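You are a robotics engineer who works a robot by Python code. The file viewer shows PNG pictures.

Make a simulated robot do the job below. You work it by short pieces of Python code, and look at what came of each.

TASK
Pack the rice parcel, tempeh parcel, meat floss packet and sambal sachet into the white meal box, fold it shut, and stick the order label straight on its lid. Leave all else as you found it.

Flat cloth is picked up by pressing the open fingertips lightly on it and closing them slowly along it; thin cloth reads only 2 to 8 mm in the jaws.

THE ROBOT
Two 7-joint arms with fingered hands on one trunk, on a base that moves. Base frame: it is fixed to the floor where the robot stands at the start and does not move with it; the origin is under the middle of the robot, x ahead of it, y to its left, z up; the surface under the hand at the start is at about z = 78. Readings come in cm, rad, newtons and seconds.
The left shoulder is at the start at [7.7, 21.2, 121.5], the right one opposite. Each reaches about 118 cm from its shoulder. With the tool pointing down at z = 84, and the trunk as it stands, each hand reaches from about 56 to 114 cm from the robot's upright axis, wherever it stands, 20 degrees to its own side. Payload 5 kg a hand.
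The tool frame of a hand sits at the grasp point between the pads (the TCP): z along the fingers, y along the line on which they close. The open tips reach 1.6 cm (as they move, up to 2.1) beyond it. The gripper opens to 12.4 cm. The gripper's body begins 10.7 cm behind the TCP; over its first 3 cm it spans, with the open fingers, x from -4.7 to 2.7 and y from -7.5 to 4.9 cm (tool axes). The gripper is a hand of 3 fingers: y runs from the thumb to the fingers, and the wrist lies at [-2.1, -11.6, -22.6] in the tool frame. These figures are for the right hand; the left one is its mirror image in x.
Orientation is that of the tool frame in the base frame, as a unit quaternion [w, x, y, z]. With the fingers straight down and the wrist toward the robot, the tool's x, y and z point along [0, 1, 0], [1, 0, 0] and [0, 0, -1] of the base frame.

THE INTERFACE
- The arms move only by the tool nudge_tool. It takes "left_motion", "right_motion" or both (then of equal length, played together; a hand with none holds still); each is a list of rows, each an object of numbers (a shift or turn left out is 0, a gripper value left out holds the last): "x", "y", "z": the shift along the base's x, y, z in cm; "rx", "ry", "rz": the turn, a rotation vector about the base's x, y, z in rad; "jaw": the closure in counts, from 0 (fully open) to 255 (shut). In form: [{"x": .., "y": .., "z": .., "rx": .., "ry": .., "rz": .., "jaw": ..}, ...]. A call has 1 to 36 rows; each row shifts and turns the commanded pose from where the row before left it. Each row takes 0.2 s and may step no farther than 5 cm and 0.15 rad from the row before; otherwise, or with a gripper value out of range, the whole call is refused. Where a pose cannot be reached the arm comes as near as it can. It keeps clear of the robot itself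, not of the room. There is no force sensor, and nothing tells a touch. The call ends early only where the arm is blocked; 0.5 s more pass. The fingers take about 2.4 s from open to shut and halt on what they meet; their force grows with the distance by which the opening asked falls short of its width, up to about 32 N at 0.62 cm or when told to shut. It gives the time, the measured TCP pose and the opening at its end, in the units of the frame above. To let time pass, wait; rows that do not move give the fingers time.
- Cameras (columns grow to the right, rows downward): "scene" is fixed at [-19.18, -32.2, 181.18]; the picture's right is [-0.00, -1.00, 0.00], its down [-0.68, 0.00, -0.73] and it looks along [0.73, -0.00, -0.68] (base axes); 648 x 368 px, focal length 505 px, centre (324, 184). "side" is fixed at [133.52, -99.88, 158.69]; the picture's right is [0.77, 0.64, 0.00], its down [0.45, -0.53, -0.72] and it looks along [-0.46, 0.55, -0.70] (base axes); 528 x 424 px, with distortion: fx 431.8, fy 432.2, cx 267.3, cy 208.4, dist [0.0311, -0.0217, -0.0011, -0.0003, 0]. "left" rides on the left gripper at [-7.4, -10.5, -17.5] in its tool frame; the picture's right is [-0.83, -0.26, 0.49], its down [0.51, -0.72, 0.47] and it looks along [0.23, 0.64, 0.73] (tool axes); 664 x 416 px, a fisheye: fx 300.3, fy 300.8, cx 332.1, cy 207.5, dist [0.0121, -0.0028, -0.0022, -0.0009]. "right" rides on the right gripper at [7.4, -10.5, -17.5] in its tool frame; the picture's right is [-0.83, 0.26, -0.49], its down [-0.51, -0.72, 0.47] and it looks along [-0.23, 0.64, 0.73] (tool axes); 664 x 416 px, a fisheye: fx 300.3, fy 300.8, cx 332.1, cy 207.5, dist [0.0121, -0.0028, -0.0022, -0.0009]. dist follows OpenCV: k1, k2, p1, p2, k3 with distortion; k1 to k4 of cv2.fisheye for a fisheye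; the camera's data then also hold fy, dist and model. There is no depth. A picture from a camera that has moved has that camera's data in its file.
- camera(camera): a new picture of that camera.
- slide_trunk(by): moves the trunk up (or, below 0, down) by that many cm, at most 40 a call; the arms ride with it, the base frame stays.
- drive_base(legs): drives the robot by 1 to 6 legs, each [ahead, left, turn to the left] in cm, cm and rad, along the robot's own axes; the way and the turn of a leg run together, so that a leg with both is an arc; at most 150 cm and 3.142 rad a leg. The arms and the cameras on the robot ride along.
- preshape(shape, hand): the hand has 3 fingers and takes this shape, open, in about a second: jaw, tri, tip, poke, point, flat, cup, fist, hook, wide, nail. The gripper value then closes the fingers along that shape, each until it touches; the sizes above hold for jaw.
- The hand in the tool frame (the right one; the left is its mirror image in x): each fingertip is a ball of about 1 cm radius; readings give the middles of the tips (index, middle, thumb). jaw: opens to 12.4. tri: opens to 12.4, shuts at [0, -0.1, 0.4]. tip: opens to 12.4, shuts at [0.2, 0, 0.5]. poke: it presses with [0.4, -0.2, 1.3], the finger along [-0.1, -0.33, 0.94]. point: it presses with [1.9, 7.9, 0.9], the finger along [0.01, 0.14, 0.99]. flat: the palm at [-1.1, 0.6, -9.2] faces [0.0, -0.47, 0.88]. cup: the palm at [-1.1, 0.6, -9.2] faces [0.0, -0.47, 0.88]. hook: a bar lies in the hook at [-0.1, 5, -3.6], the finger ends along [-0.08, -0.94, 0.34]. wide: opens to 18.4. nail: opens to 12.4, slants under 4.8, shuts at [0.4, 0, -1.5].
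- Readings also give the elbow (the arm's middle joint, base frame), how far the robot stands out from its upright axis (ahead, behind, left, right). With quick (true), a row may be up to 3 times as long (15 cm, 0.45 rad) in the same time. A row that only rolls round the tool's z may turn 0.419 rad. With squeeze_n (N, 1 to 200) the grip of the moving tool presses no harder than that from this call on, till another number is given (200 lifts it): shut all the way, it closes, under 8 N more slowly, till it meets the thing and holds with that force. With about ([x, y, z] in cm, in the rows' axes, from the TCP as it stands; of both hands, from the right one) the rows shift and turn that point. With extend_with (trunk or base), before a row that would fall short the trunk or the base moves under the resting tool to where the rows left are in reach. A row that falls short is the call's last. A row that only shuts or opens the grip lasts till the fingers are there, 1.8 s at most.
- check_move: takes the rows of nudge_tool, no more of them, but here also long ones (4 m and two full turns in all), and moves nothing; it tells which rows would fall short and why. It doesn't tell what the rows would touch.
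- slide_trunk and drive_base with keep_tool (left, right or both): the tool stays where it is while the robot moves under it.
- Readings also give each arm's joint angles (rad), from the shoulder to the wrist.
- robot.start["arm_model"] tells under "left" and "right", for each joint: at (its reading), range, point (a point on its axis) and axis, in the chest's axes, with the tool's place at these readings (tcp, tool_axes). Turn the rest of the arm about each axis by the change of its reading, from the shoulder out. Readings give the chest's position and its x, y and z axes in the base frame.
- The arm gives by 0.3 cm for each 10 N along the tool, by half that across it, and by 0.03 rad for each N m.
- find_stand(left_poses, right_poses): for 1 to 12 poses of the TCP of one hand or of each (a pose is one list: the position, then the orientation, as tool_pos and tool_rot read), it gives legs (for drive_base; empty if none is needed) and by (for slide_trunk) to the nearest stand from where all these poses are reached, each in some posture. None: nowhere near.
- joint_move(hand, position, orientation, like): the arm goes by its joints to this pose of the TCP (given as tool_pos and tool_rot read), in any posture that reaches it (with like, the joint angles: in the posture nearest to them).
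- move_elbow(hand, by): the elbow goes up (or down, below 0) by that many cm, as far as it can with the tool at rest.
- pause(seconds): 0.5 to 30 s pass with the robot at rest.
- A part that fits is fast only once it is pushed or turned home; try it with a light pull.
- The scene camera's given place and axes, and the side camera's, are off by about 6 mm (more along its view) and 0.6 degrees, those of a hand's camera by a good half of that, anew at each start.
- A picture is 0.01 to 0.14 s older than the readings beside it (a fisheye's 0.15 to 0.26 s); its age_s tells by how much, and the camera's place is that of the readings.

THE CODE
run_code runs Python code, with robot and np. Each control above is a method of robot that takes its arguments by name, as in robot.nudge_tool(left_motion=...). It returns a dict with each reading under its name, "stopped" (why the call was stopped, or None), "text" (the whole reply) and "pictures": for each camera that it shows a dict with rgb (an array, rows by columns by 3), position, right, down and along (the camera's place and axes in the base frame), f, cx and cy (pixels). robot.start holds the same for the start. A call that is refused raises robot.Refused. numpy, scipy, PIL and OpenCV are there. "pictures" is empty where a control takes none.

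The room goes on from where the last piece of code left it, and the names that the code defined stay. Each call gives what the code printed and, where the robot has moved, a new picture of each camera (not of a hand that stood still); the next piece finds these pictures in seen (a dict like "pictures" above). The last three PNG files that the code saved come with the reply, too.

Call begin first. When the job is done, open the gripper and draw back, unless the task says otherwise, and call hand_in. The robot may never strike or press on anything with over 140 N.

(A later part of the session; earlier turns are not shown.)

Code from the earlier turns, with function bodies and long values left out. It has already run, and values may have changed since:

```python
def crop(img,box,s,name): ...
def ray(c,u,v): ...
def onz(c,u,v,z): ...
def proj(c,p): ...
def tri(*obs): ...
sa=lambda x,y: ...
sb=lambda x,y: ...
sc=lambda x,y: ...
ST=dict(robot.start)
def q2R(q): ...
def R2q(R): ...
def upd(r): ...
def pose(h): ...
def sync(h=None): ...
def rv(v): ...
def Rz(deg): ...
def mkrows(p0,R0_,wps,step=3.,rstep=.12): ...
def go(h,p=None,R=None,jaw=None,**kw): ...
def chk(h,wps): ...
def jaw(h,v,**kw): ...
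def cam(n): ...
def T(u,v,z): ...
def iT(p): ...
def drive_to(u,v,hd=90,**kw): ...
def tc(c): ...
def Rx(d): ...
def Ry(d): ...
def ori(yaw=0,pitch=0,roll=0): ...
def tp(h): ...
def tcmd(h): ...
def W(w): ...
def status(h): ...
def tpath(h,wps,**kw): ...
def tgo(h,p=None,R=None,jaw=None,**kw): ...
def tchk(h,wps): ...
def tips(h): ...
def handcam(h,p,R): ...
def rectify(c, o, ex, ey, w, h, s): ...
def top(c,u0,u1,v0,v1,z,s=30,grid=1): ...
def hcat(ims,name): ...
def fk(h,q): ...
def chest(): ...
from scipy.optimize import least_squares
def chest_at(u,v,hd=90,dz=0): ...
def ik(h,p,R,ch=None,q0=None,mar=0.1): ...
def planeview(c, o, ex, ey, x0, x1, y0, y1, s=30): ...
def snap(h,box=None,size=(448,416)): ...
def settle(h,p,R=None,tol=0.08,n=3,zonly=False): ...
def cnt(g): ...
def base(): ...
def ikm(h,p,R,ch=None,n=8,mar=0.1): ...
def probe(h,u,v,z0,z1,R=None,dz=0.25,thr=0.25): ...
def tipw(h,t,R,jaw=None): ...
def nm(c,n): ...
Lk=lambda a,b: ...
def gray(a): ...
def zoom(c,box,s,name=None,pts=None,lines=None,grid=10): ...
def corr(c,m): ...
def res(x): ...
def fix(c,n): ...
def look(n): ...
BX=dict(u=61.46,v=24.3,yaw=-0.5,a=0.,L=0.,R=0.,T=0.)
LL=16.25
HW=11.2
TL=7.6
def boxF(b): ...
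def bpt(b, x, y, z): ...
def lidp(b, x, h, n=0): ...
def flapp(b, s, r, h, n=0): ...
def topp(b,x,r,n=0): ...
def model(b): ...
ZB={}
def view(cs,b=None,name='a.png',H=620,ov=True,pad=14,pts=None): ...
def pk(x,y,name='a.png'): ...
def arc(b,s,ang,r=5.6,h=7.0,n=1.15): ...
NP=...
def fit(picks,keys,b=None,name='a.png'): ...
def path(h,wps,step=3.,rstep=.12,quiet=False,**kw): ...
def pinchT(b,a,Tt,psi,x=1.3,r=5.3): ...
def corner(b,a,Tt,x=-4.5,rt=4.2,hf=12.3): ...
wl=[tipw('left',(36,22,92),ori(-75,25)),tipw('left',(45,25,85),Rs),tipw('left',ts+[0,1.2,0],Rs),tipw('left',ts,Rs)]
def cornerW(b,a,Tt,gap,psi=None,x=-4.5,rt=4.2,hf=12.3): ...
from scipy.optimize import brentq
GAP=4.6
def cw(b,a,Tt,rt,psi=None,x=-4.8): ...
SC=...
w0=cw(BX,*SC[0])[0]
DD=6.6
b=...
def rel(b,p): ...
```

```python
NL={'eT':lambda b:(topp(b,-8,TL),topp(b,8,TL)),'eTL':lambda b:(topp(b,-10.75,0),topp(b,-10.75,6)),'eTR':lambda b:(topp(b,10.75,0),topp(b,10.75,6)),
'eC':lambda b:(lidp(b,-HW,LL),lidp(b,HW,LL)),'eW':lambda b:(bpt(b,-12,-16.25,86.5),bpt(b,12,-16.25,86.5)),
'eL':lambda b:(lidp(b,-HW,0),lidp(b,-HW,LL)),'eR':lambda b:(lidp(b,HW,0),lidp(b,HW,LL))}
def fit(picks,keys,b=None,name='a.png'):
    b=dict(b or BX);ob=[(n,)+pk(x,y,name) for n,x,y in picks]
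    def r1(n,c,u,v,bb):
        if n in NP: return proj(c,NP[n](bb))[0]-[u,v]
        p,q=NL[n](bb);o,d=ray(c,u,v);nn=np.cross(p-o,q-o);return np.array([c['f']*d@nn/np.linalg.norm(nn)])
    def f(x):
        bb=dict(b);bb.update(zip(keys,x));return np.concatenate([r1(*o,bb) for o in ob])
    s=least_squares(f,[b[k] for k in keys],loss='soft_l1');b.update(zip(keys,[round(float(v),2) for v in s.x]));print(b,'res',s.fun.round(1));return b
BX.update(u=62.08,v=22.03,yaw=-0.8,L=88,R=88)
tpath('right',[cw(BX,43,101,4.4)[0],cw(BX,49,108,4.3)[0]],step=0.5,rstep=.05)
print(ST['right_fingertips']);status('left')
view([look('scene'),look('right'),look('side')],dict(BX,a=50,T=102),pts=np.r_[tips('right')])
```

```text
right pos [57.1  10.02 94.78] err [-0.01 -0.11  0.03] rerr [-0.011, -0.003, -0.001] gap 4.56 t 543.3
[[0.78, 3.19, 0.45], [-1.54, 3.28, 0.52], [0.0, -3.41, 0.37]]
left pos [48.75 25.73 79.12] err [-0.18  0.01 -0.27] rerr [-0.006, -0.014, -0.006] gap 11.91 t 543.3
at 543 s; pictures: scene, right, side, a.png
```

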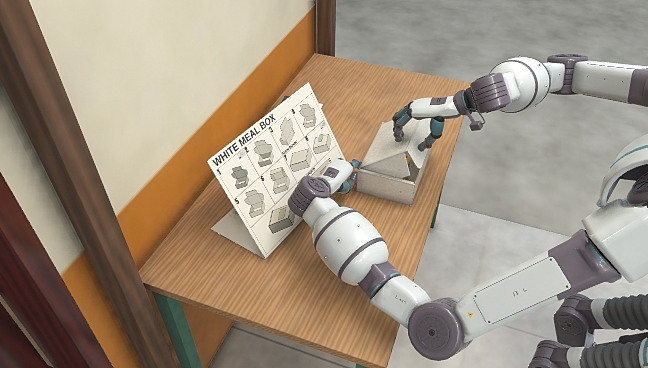

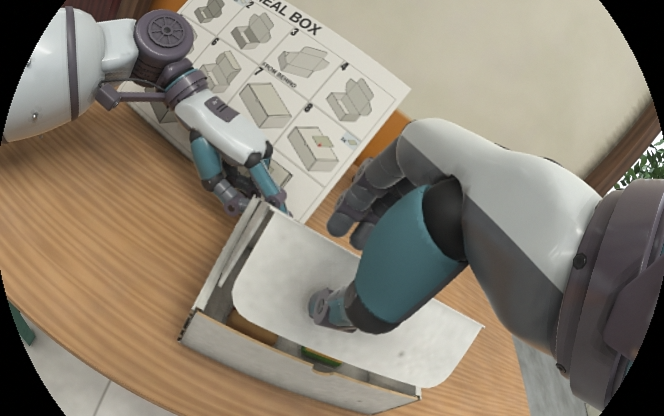

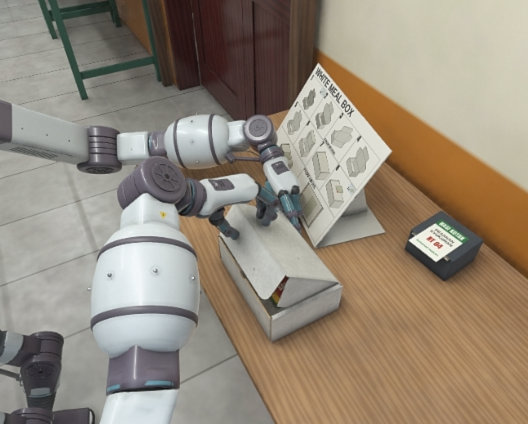

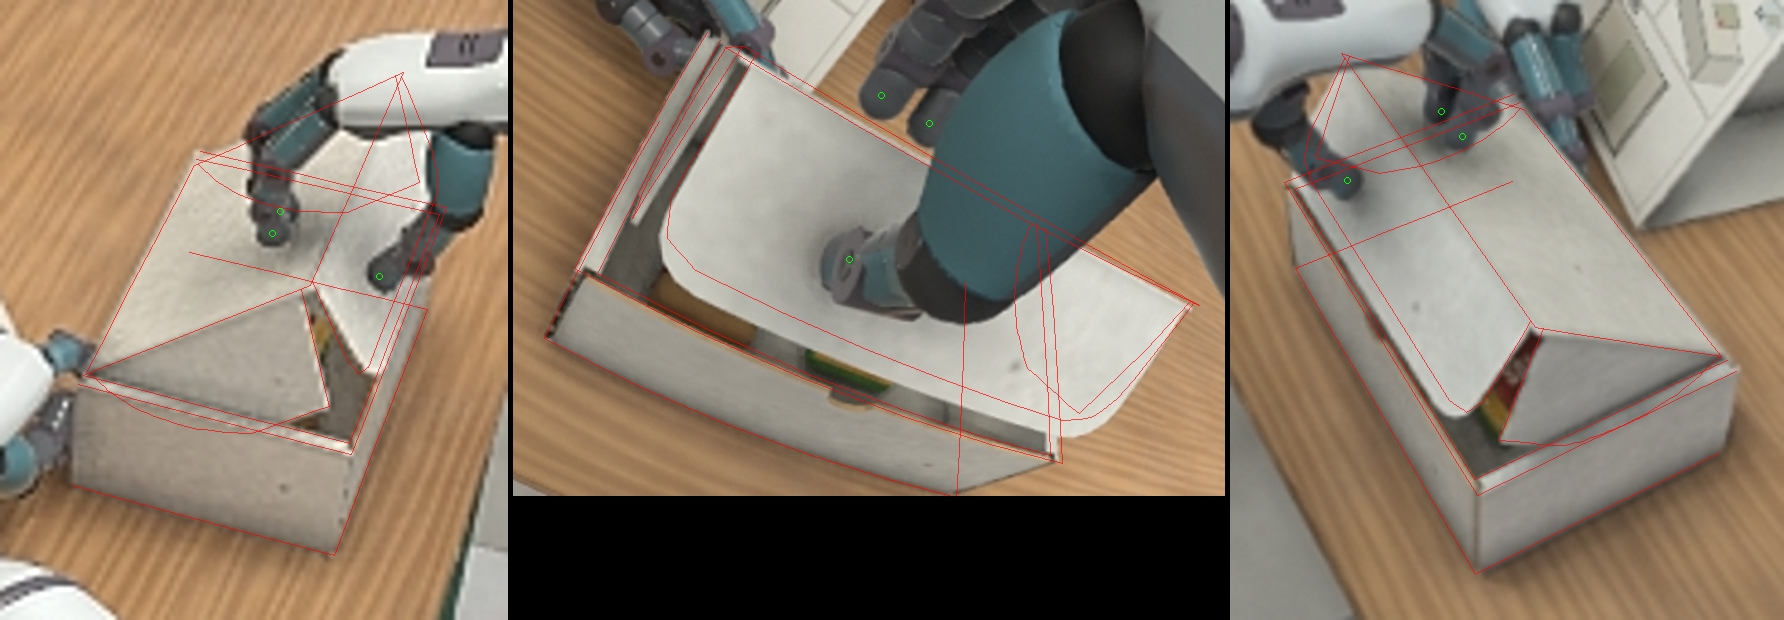

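```python
def edgept(obs1,obs2):
    # line along the box's x through two planes: returns y,z in the box frame at x=0
    o,R=boxF(BX);A=[];bb=[]
    for c,u,v in(obs1+obs2):
        oo,d=ray(c,u,v);oo=R.T@(oo-o);d=R.T@d;n=np.array([d[2],-d[1]]);n/=np.linalg.norm(n);A.append(n);bb.append(n@oo[1:])
    s=np.linalg.lstsq(np.array(A),np.array(bb),rcond=None)[0];return s,(np.array(A)@s-bb)
cs=[z[2] for z in ZB['a.png']]
ims=[zoom(cs[0],(385,110,445,195),7,grid=5),zoom(cs[1],(170,270,300,380),5,grid=10),zoom(cs[2],(210,220,310,330),5.4,grid=10)]
hcat(ims,'b.png')
```

```text
at 543 s; pictures: b.png
```

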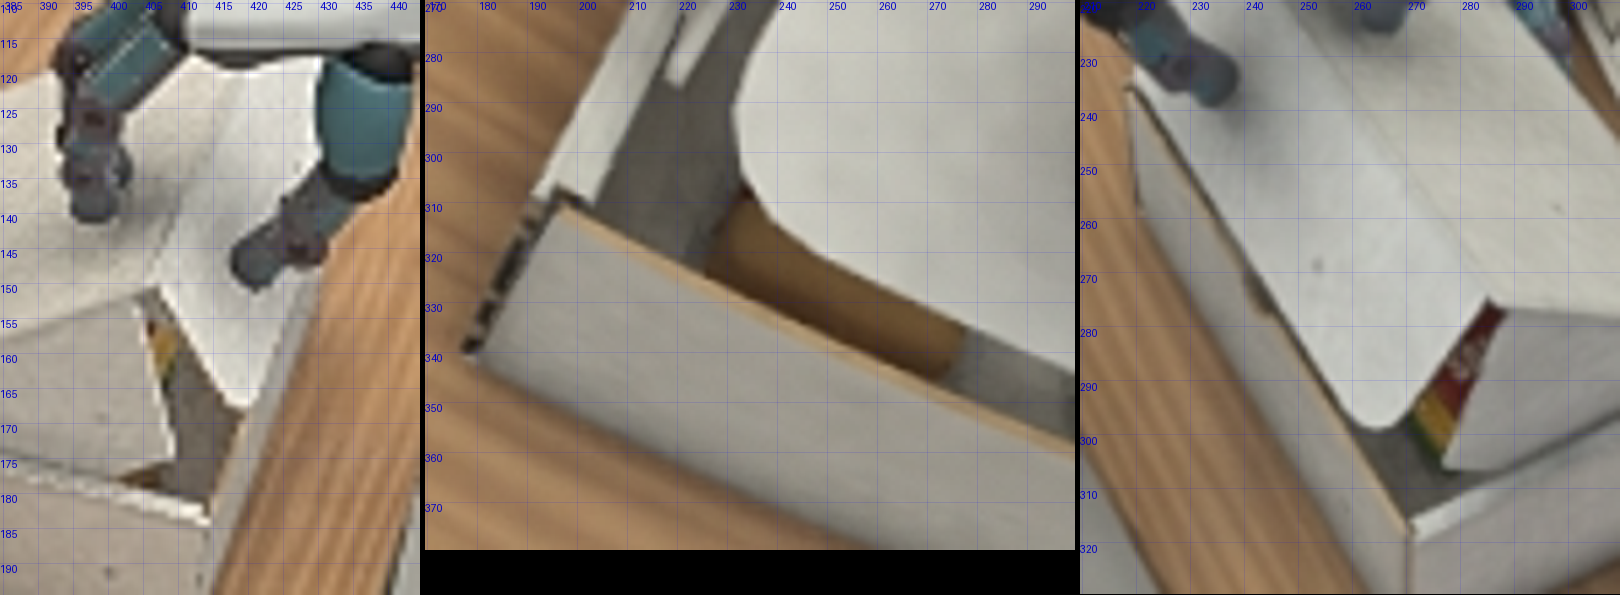

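```python
s_,r_,d_=cs
print('tip',edgept([(r_,250,321.7),(r_,277,334.5),(r_,298,344)],[(d_,256.5,294.5),(d_,233.5,258),(s_,422,164),(s_,426.5,150.5)]))
print('rim inner',edgept([(r_,224,323.6),(r_,272,346),(r_,298,356.6)],[(d_,260,298.5),(d_,270.5,315)]))
b=fit([('tipL',329,405),('lidL',305,288),('tipR',1502,440),('lidR',1537,333),('eT',720,308),('eT',880,378),('eT',1430,400),('eT',1345,265),('eC',330,250),('eC',1490,262)],['a','T'],dict(BX,a=50,T=97))
for p in tips('right'): print(rel(b,p))
print(topp(b,0,TL)-boxF(b)[0])
```

```text
tip (array([-16.88,   3.46]), array([ 0.03,  0.04,  0.03, -0.1 , -0.16, -0.01,  0.18]))
rim inner (array([-15.28,  -1.56]), array([-0.05, -0.  ,  0.05, -0.02,  0.02]))
{'u': 62.08, 'v': 22.03, 'yaw': -0.8, 'a': 50.37, 'L': 88, 'R': 88, 'T': 89.79} res [ 0.   0.5  1.3 -0.1 -1.   0.6 -0.8 -1.   0.4  0.6 -1.2 -0.9  0.4 -0.7]
{'x': np.float64(-5.59), 'n_lid': np.float64(1.26), 'h': np.float64(12.58), 'r': np.float64(-1.27), 'n_flap': np.float64(-3.67)}
{'x': np.float64(-3.26), 'n_lid': np.float64(1.3), 'h': np.float64(12.48), 'r': np.float64(-1.31), 'n_flap': np.float64(-3.77)}
{'x': np.float64(-4.81), 'n_lid': np.float64(-4.17), 'h': np.float64(16.35), 'r': np.float64(4.17), 'n_flap': np.float64(0.08)}
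[ -0.24 -17.38   4.53]
at 543 s; pictures: none, as the robot has not moved
```

```python
tpath('right',[cw(BX,51,113,4.3)[0],cw(BX,54,116,4.3)[0]],step=0.4,rstep=.04)
print(ST['right_fingertips']);status('left')
cs=[look('scene'),look('left'),look('right')]
bm=dict(BX,a=55,T=110)
hcat([zoom(cs[0],(385,115,445,195),7,grid=0,lines=model(bm)),zoom(cs[1],(400,0,560,130),4.3,grid=0,lines=model(bm)),zoom(cs[2],(170,270,300,380),4.3,grid=0,lines=model(bm))],'b.png')
```

```text
right pos [57.1   9.84 93.51] err [-0.01 -0.18  0.2 ] rerr [-0.012, -0.003, 0.001] gap 4.56 t 544.3
[[0.78, 3.19, 0.45], [-1.54, 3.28, 0.52], [-0.02, -3.55, 0.38]]
left pos [48.78 25.71 79.14] err [-0.15 -0.01 -0.25] rerr [-0.006, -0.014, -0.006] gap 11.91 t 544.3
at 544 s; pictures: scene, right, side, b.png
```

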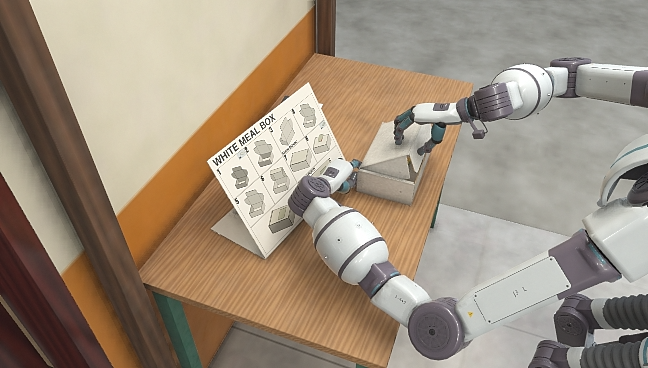

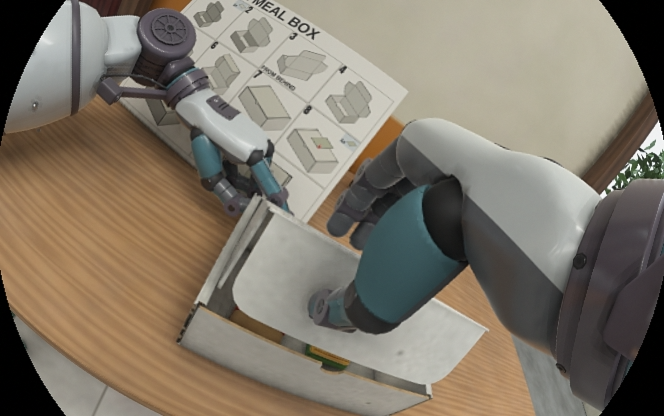

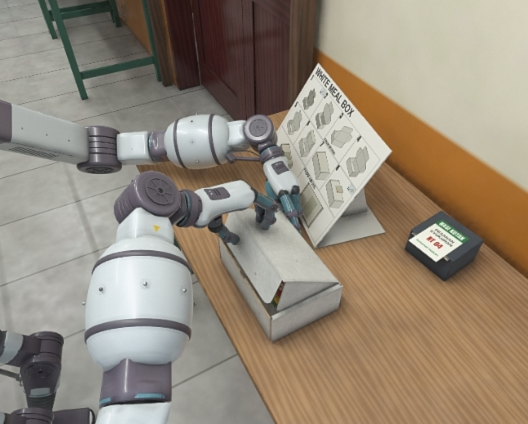

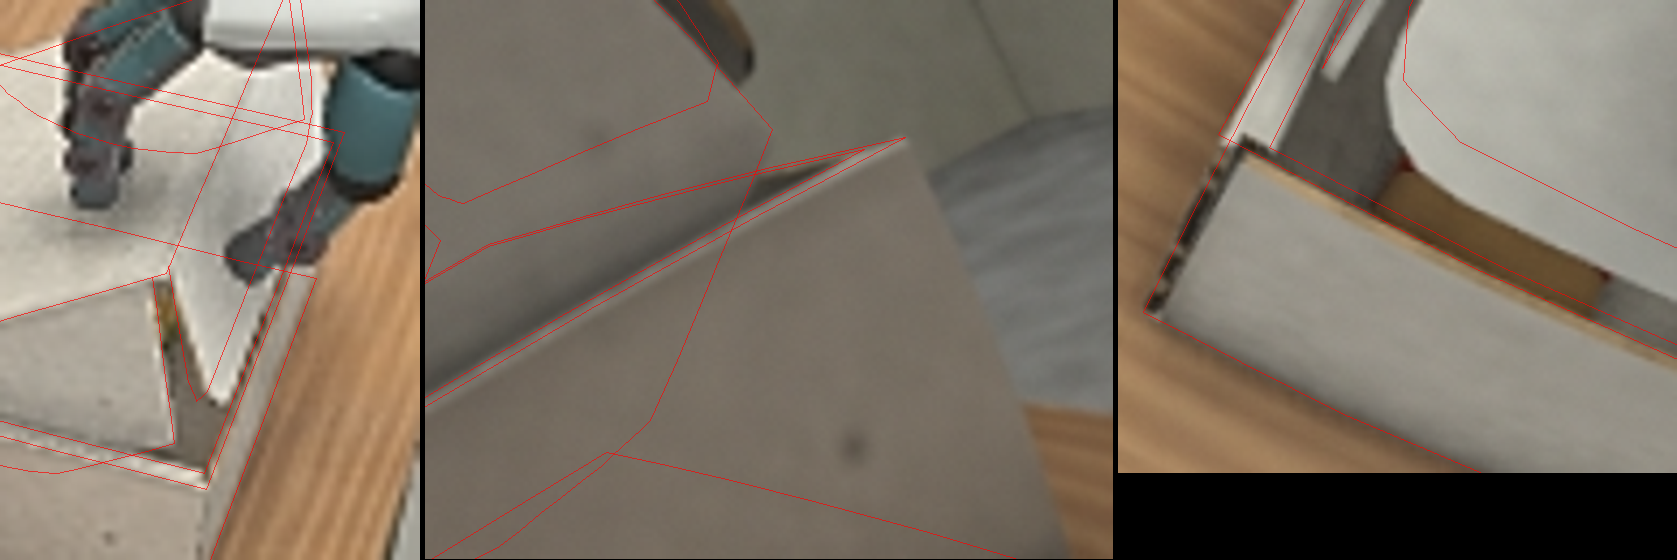

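```python
cs=[look('scene'),look('left'),look('right'),look('side')]
def zoomset(items,name):
    ims=[];x=0;ZB[name]=[]
    for c,box,s,kw in items:
        im=zoom(c,box,s,**kw);ims.append(im);ZB[name].append((x,x+im.width,c,box,s));x+=im.width+5
    hcat(ims,name)
g=dict(grid=0)
zoomset([(cs[0],(392,110,442,195),9,g),(cs[3],(210,200,310,330),6,g),(cs[1],(430,0,530,70),5,g)],'a.png')
zoomset([(cs[2],(170,185,500,416),4.5,g)],'b.png')
```

```text
at 544 s; pictures: a.png, b.png
```

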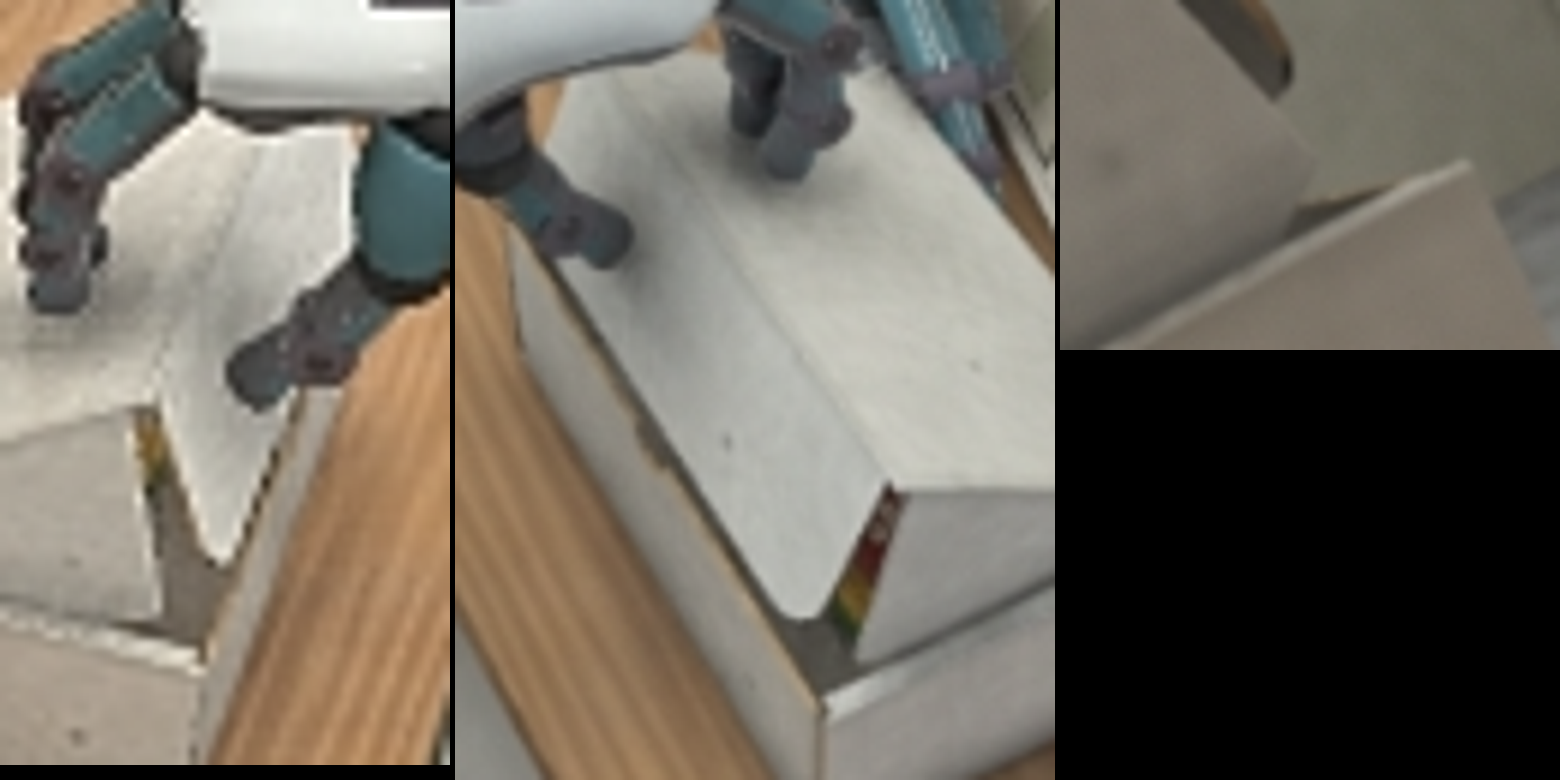

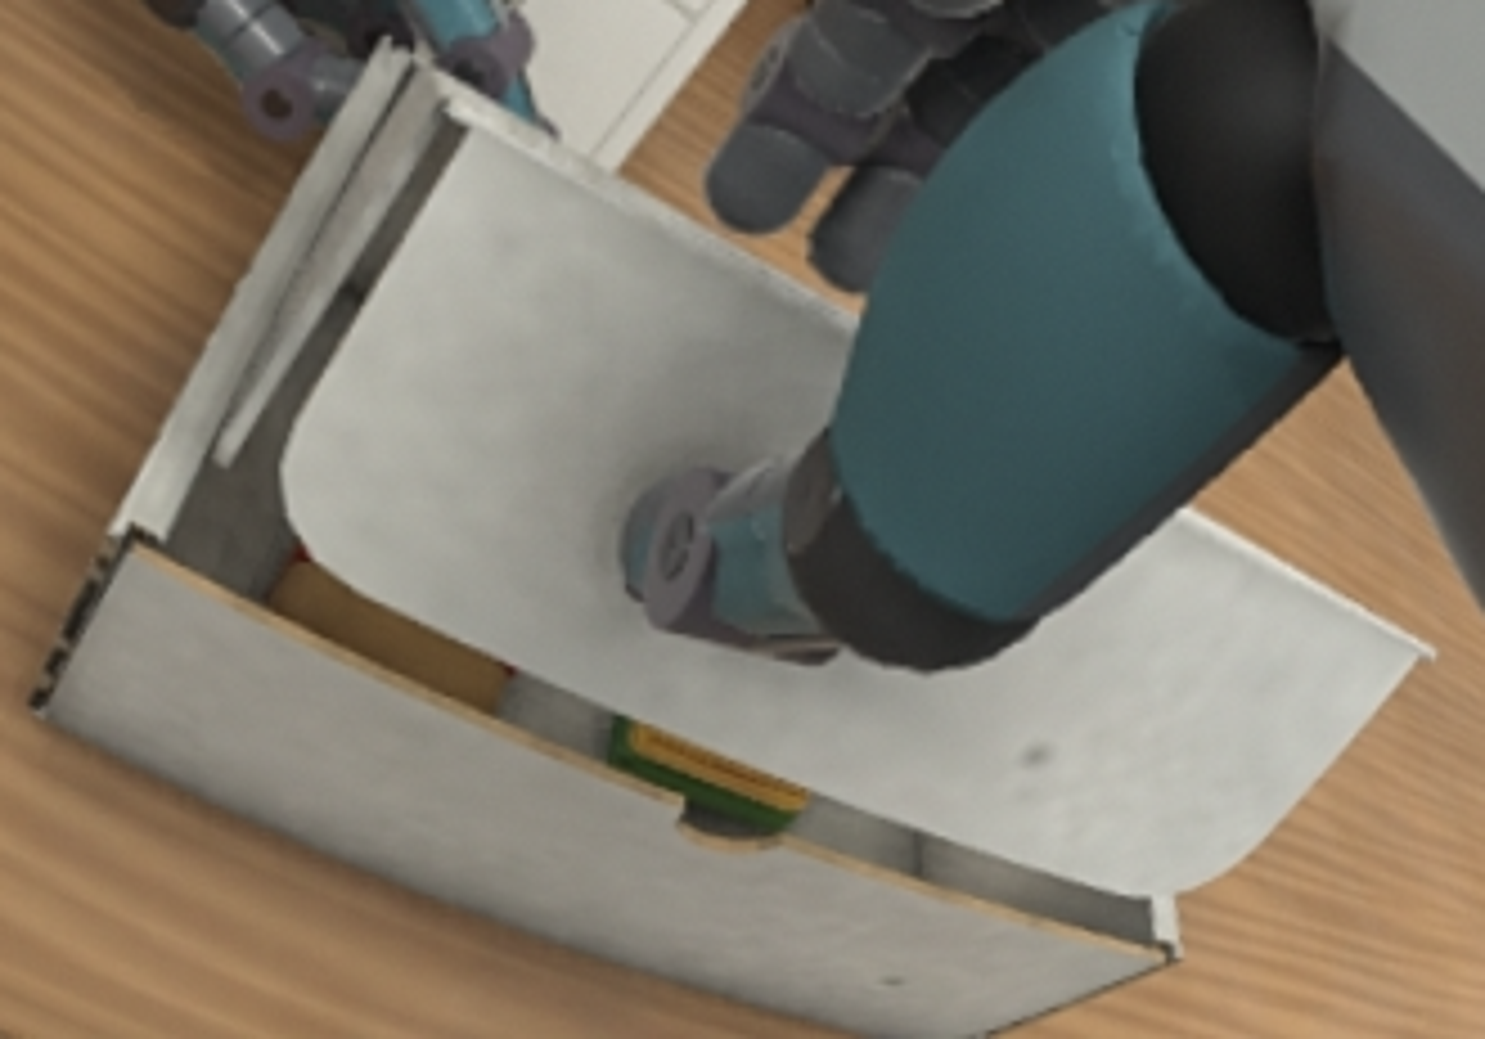

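```python
A_=lambda x,y:pk(x,y,'a.png');B_=lambda x,y:pk(x,y,'b.png')
print('tip',edgept([A_(1283,92),A_(1291,75)],[B_(400,618),B_(700,748),B_(1000,857),A_(770,597),A_(600,335),A_(250,495),A_(288,420)]))
print('rim',edgept([A_(1340,200),A_(1385,188)],[B_(300,628),B_(600,770),B_(1000,898),A_(790,655),A_(590,340),A_(215,635),A_(265,510)]))
print('crease',edgept([A_(160,370),A_(225,210)],[B_(470,128),B_(800,303),B_(1400,642),A_(880,475),A_(700,220)]))
o,R=boxF(BX)
print('dot',R.T@(tri(A_(728,441),B_(1036,755))[0]-o))
print('corner R',R.T@(tri(A_(889,483),B_(1420,655))[0]-o),'corner L',R.T@(tri(A_(158,388),B_(467,128))[0]-o))
print([R.T@(p-o) for p in tips('right')])
```

```text
tip (array([-16.27,   2.05]), array([ 0.02, -0.18, -0.21, -0.13, -0.08,  0.16, -0.03,  0.24, -0.01]))
rim (array([-16.21,   0.12]), array([ 0.02, -0.01, -0.09, -0.16,  0.15,  0.23,  0.09, -0.09, -0.13]))
crease (array([-13.19,   8.82]), array([ 0.02,  0.12, -0.09,  0.14, -0.01, -0.03, -0.14]))
dot [  3.96 -15.22   4.12]
corner R [ 10.91 -13.19   8.81] corner L [-10.63 -13.47   9.06]
[array([-5.6 , -9.11,  7.93]), array([-3.28, -9.  ,  7.9 ]), array([ -4.78, -15.46,   5.68])]
at 544 s; pictures: none, as the robot has not moved
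```

```python
LL=15.95;TL=7.55
def cw(b,a,Tt,rt,psi=None,x=-4.8,nt=0.8,nf=1.3):
    bb=dict(b,a=a,T=Tt);th=topp(bb,x,rt,nt);hf=None
    if psi is None:
        hf=brentq(lambda h:np.linalg.norm(lidp(bb,x,h,nf)-th)-DD,5,16.0)
        d=lidp(bb,x,hf,nf)-th;psi=np.degrees(np.arctan2(d[2],np.hypot(d[0],d[1])))
    R=ori(b['yaw'],psi)
    return (th-R@[0,-3.5,0.38],R,None),round(psi,1),hf
DD=6.75
print(tcmd('right')[0],tp('right')[0],cw(BX,56.1,100.2,3.85))
off=np.array([0,0.15,-0.15])
def cw2(*a,**k):
    w=cw(BX,*a,**k)[0];return (w[0]+off,w[1],None)
tpath('right',[cw2(57,106,3.9),cw2(59.5,107.5,3.9)],step=0.3,rstep=.03)
cs=[look('scene'),look('left'),look('right'),look('side')]
bm=dict(BX,a=59.5,T=107.5);g=dict(grid=0,lines=model(bm))
zoomset([(cs[0],(392,120,442,195),8,g),(cs[1],(430,0,530,70),5.5,g),(cs[2],(170,250,330,390),4,g)],'a.png')
o,R=boxF(BX);print([R.T@(p-o) for p in tips('right')])
```

```text
[57.11 10.02 93.31] [57.1   9.84 93.51] ((array([57.11,  9.82, 93.32]), array([[-1.  ,  0.01,  0.  ],
       [ 0.01,  0.96,  0.29],
       [ 0.  ,  0.29, -0.96]]), None), np.float64(16.9), 11.789315723643721)
right pos [57.14  9.72 92.36] err [ 0.04 -0.27  0.19] rerr [-0.009, -0.002, -0.001] gap 4.61 t 545.8
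[array([-5.54, -9.23,  6.79]), array([-3.22, -9.13,  6.76]), array([ -4.74, -15.47,   4.61])]
at 546 s; pictures: scene, right, side, a.png
```

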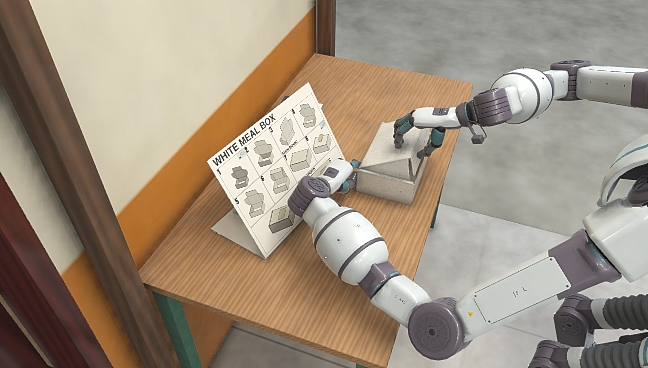

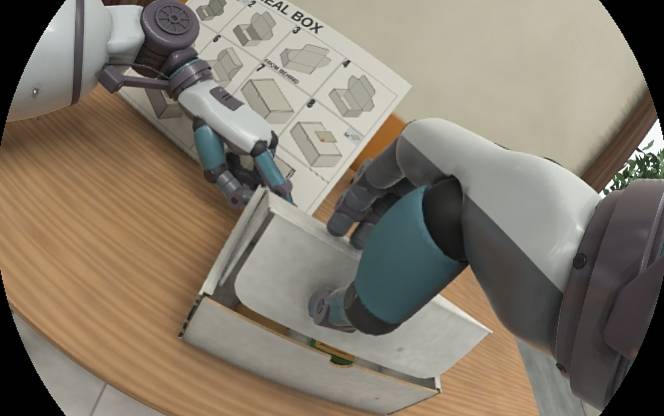

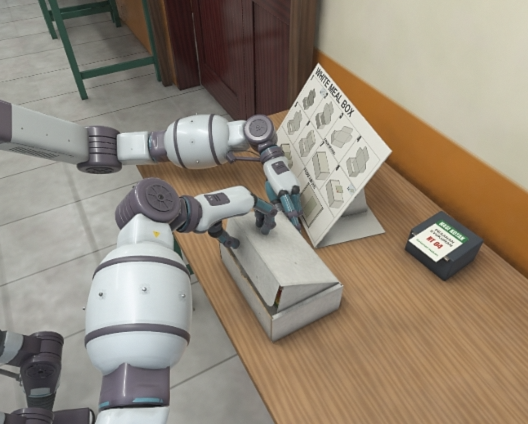

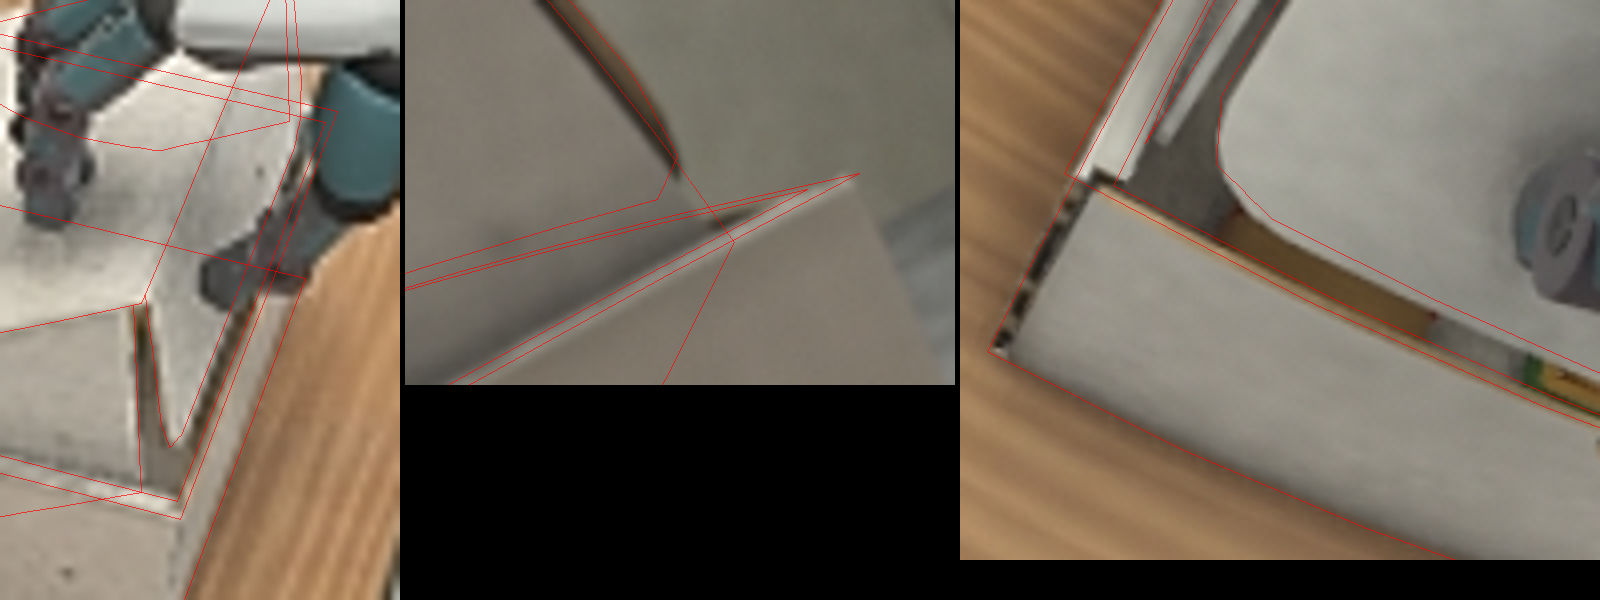

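```python
tpath('right',[cw2(62,107.5,3.9),cw2(65,106.5,3.9),cw2(68,104,3.8)],step=0.3,rstep=.03)
status('left')
cs=[look('scene'),look('left'),look('right'),look('side')]
bm=dict(BX,a=68,T=104)
view([cs[0],cs[2],cs[3]],bm,pts=tips('right'))
print([R.T@(p-o) for p in tips('right')])
```

```text
right pos [57.12  8.84 90.6 ] err [ 0.03 -0.2   0.19] rerr [-0.008, 0.001, 0.001] gap 4.54 t 547.9
left pos [48.74 25.77 79.11] err [-0.19  0.05 -0.28] rerr [-0.008, -0.013, -0.004] gap 11.91 t 547.9
[array([ -5.62, -10.18,   5.4 ]), array([ -3.23, -10.11,   5.41]), array([ -4.73, -16.03,   2.42])]
at 548 s; pictures: scene, right, side, a.png
```

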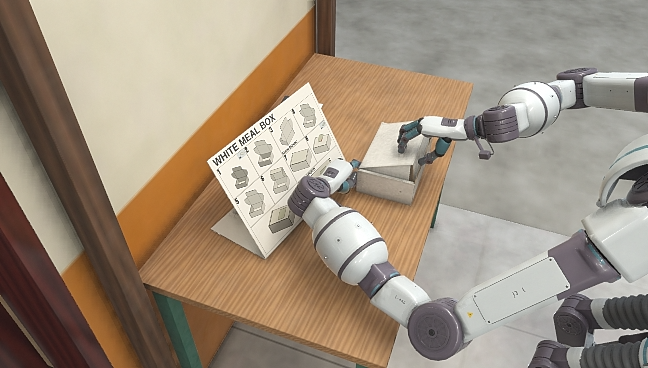

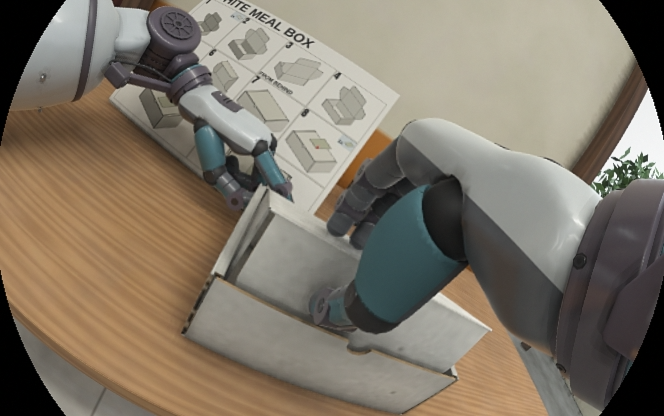

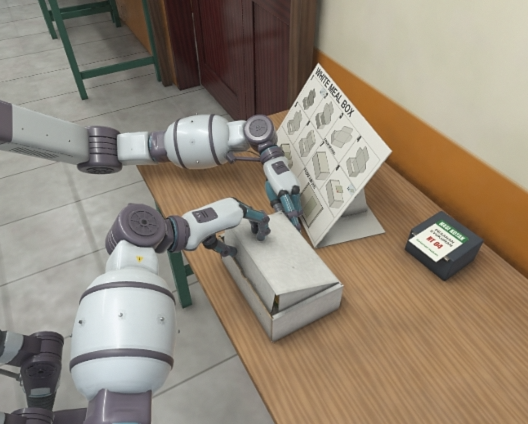

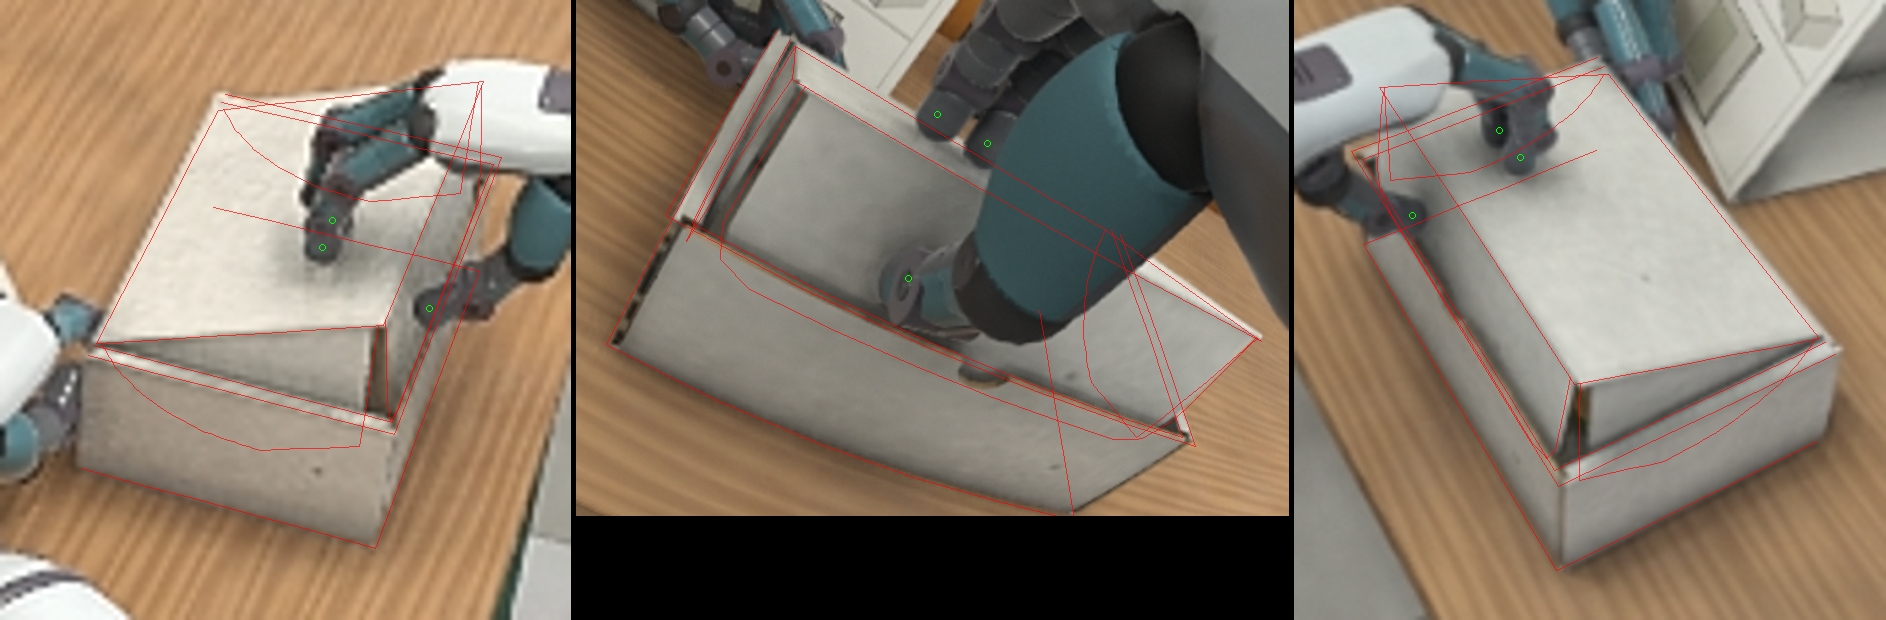

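```python
def fw(a,psi,h=11.6,x=-4.4,n=1.1):
    R=ori(BX['yaw'],psi);return (lidp(dict(BX,a=a),x,h,n)-R@[-0.37,3.25,0.48],R,None)
print(cw(BX,68,104,3.8)[1:],fw(68,26)[0],tcmd('right')[0])
tpath('right',[fw(69,18,11.5),fw(72,6),fw(78,-3),fw(84,-8),fw(89,-10)],step=0.4,rstep=.04)
print([R.T@(p-o) for p in tips('right')])
view([look('scene'),look('right'),look('side')],dict(BX,a=89,T=90),ov=False)
```

```text
(np.float64(28.1), 11.479896430828704) [57.12  8.62 90.62] [57.1   9.05 90.41]
right pos [57.13  7.33 88.73] err [ 0.02 -0.08  0.14] rerr [-0.0, -0.002, 0.006] gap 4.68 t 552.6
[array([ -5.57, -11.74,   1.44]), array([ -3.25, -11.7 ,   1.5 ]), array([ -4.69, -18.14,   2.65])]
at 553 s; pictures: scene, right, side, a.png
```

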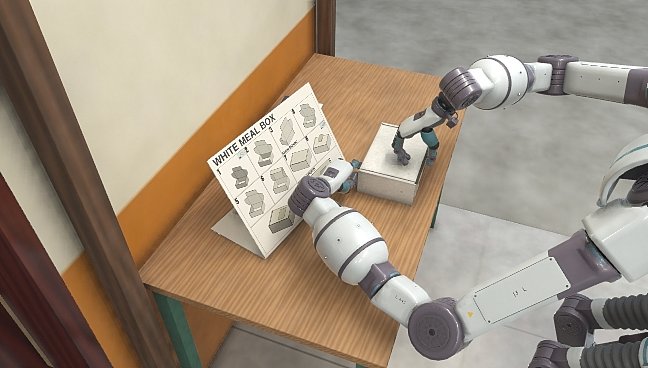

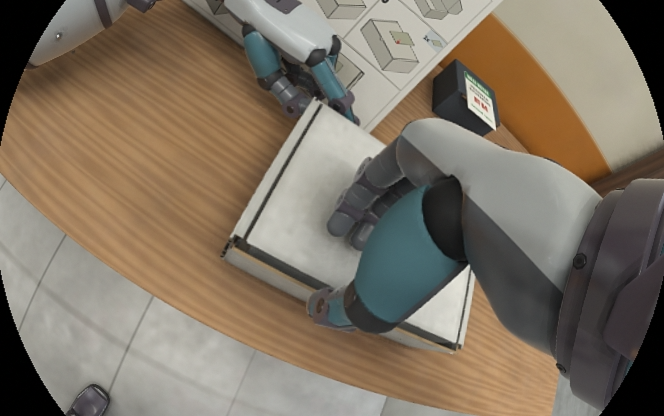

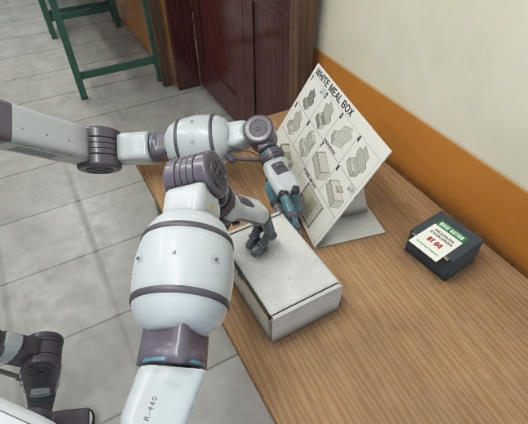

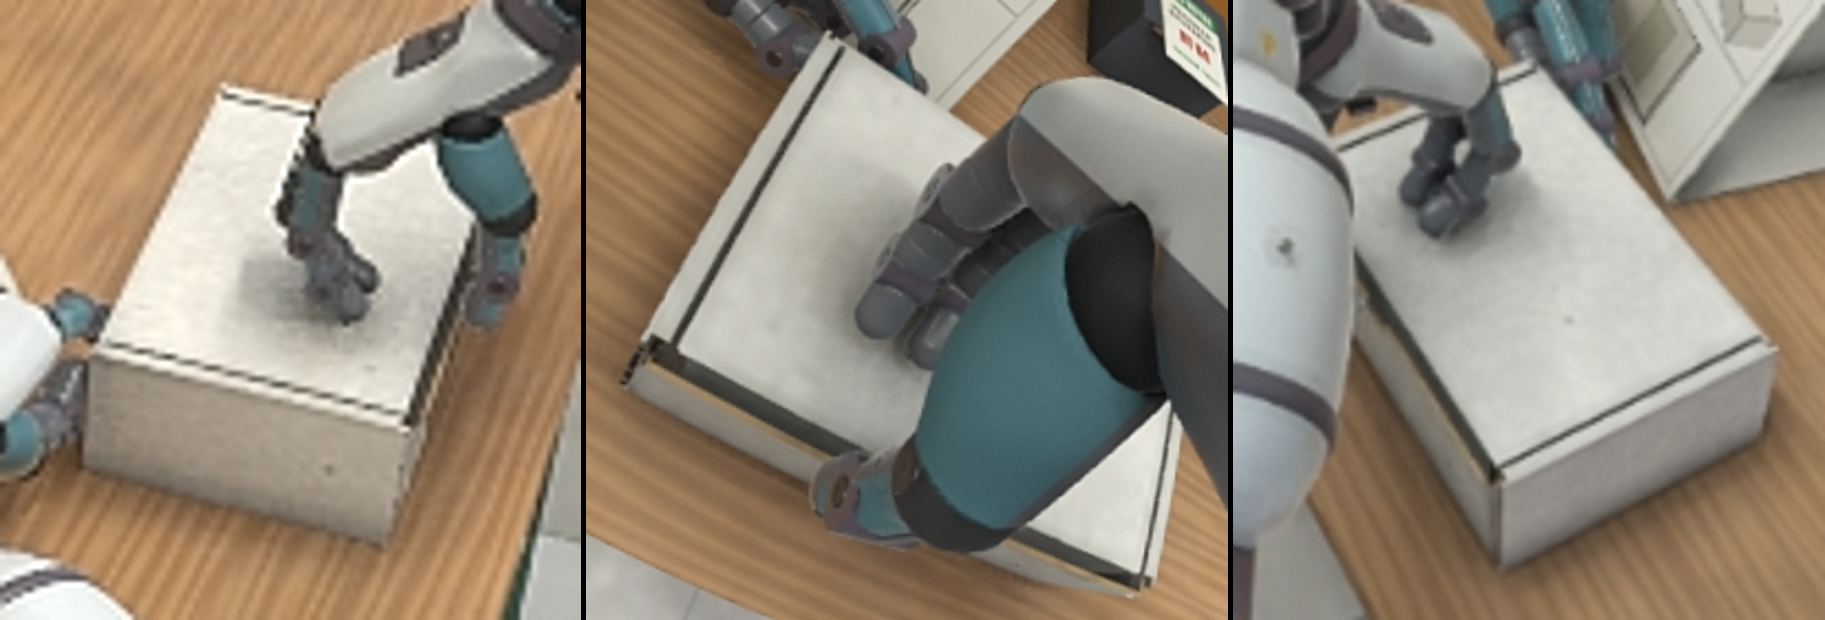

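```python
p0=tcmd('right')[0].copy()
for dz in (0.2,0.4,0.6,0.8,1.0):
    tgo('right',p0+[0,0,-dz],quiet=True);p,_=tp('right');e=p[2]-(p0[2]-dz)
    print(dz,p,round(e,2),tips('right')[:,2])
    if e>0.42: break
upd(robot.pause(seconds=1.0))
view([look('scene'),look('right'),look('side')],dict(BX,a=90,T=90),ov=False,name='b.png')
tgo('right',p0+[0,0,1.5],step=0.4)
tgo('right',p0+[0,0,5],step=1.5)
upd(robot.pause(seconds=2.0))
view([look('scene'),look('left'),look('side')],dict(BX,a=90,T=90),ov=False)
```

```text
0.2 [57.24  7.5  88.59] 0.2 [87.56 87.62 88.75]
0.4 [57.21  7.4  88.44] 0.25 [87.37 87.47 88.6 ]
0.6 [57.03  7.49 88.46] 0.47 [87.5  87.49 88.62]
right pos [57.03  7.45 90.36] err [-0.08  0.05  0.27] rerr [-0.001, -0.0, 0.004] gap 4.65 t 556.9
right pos [57.07  7.31 93.7 ] err [-0.03 -0.1   0.11] rerr [-0.001, -0.0, 0.004] gap 4.65 t 557.9
at 560 s; pictures: scene, right, side, b.png, a.png
```

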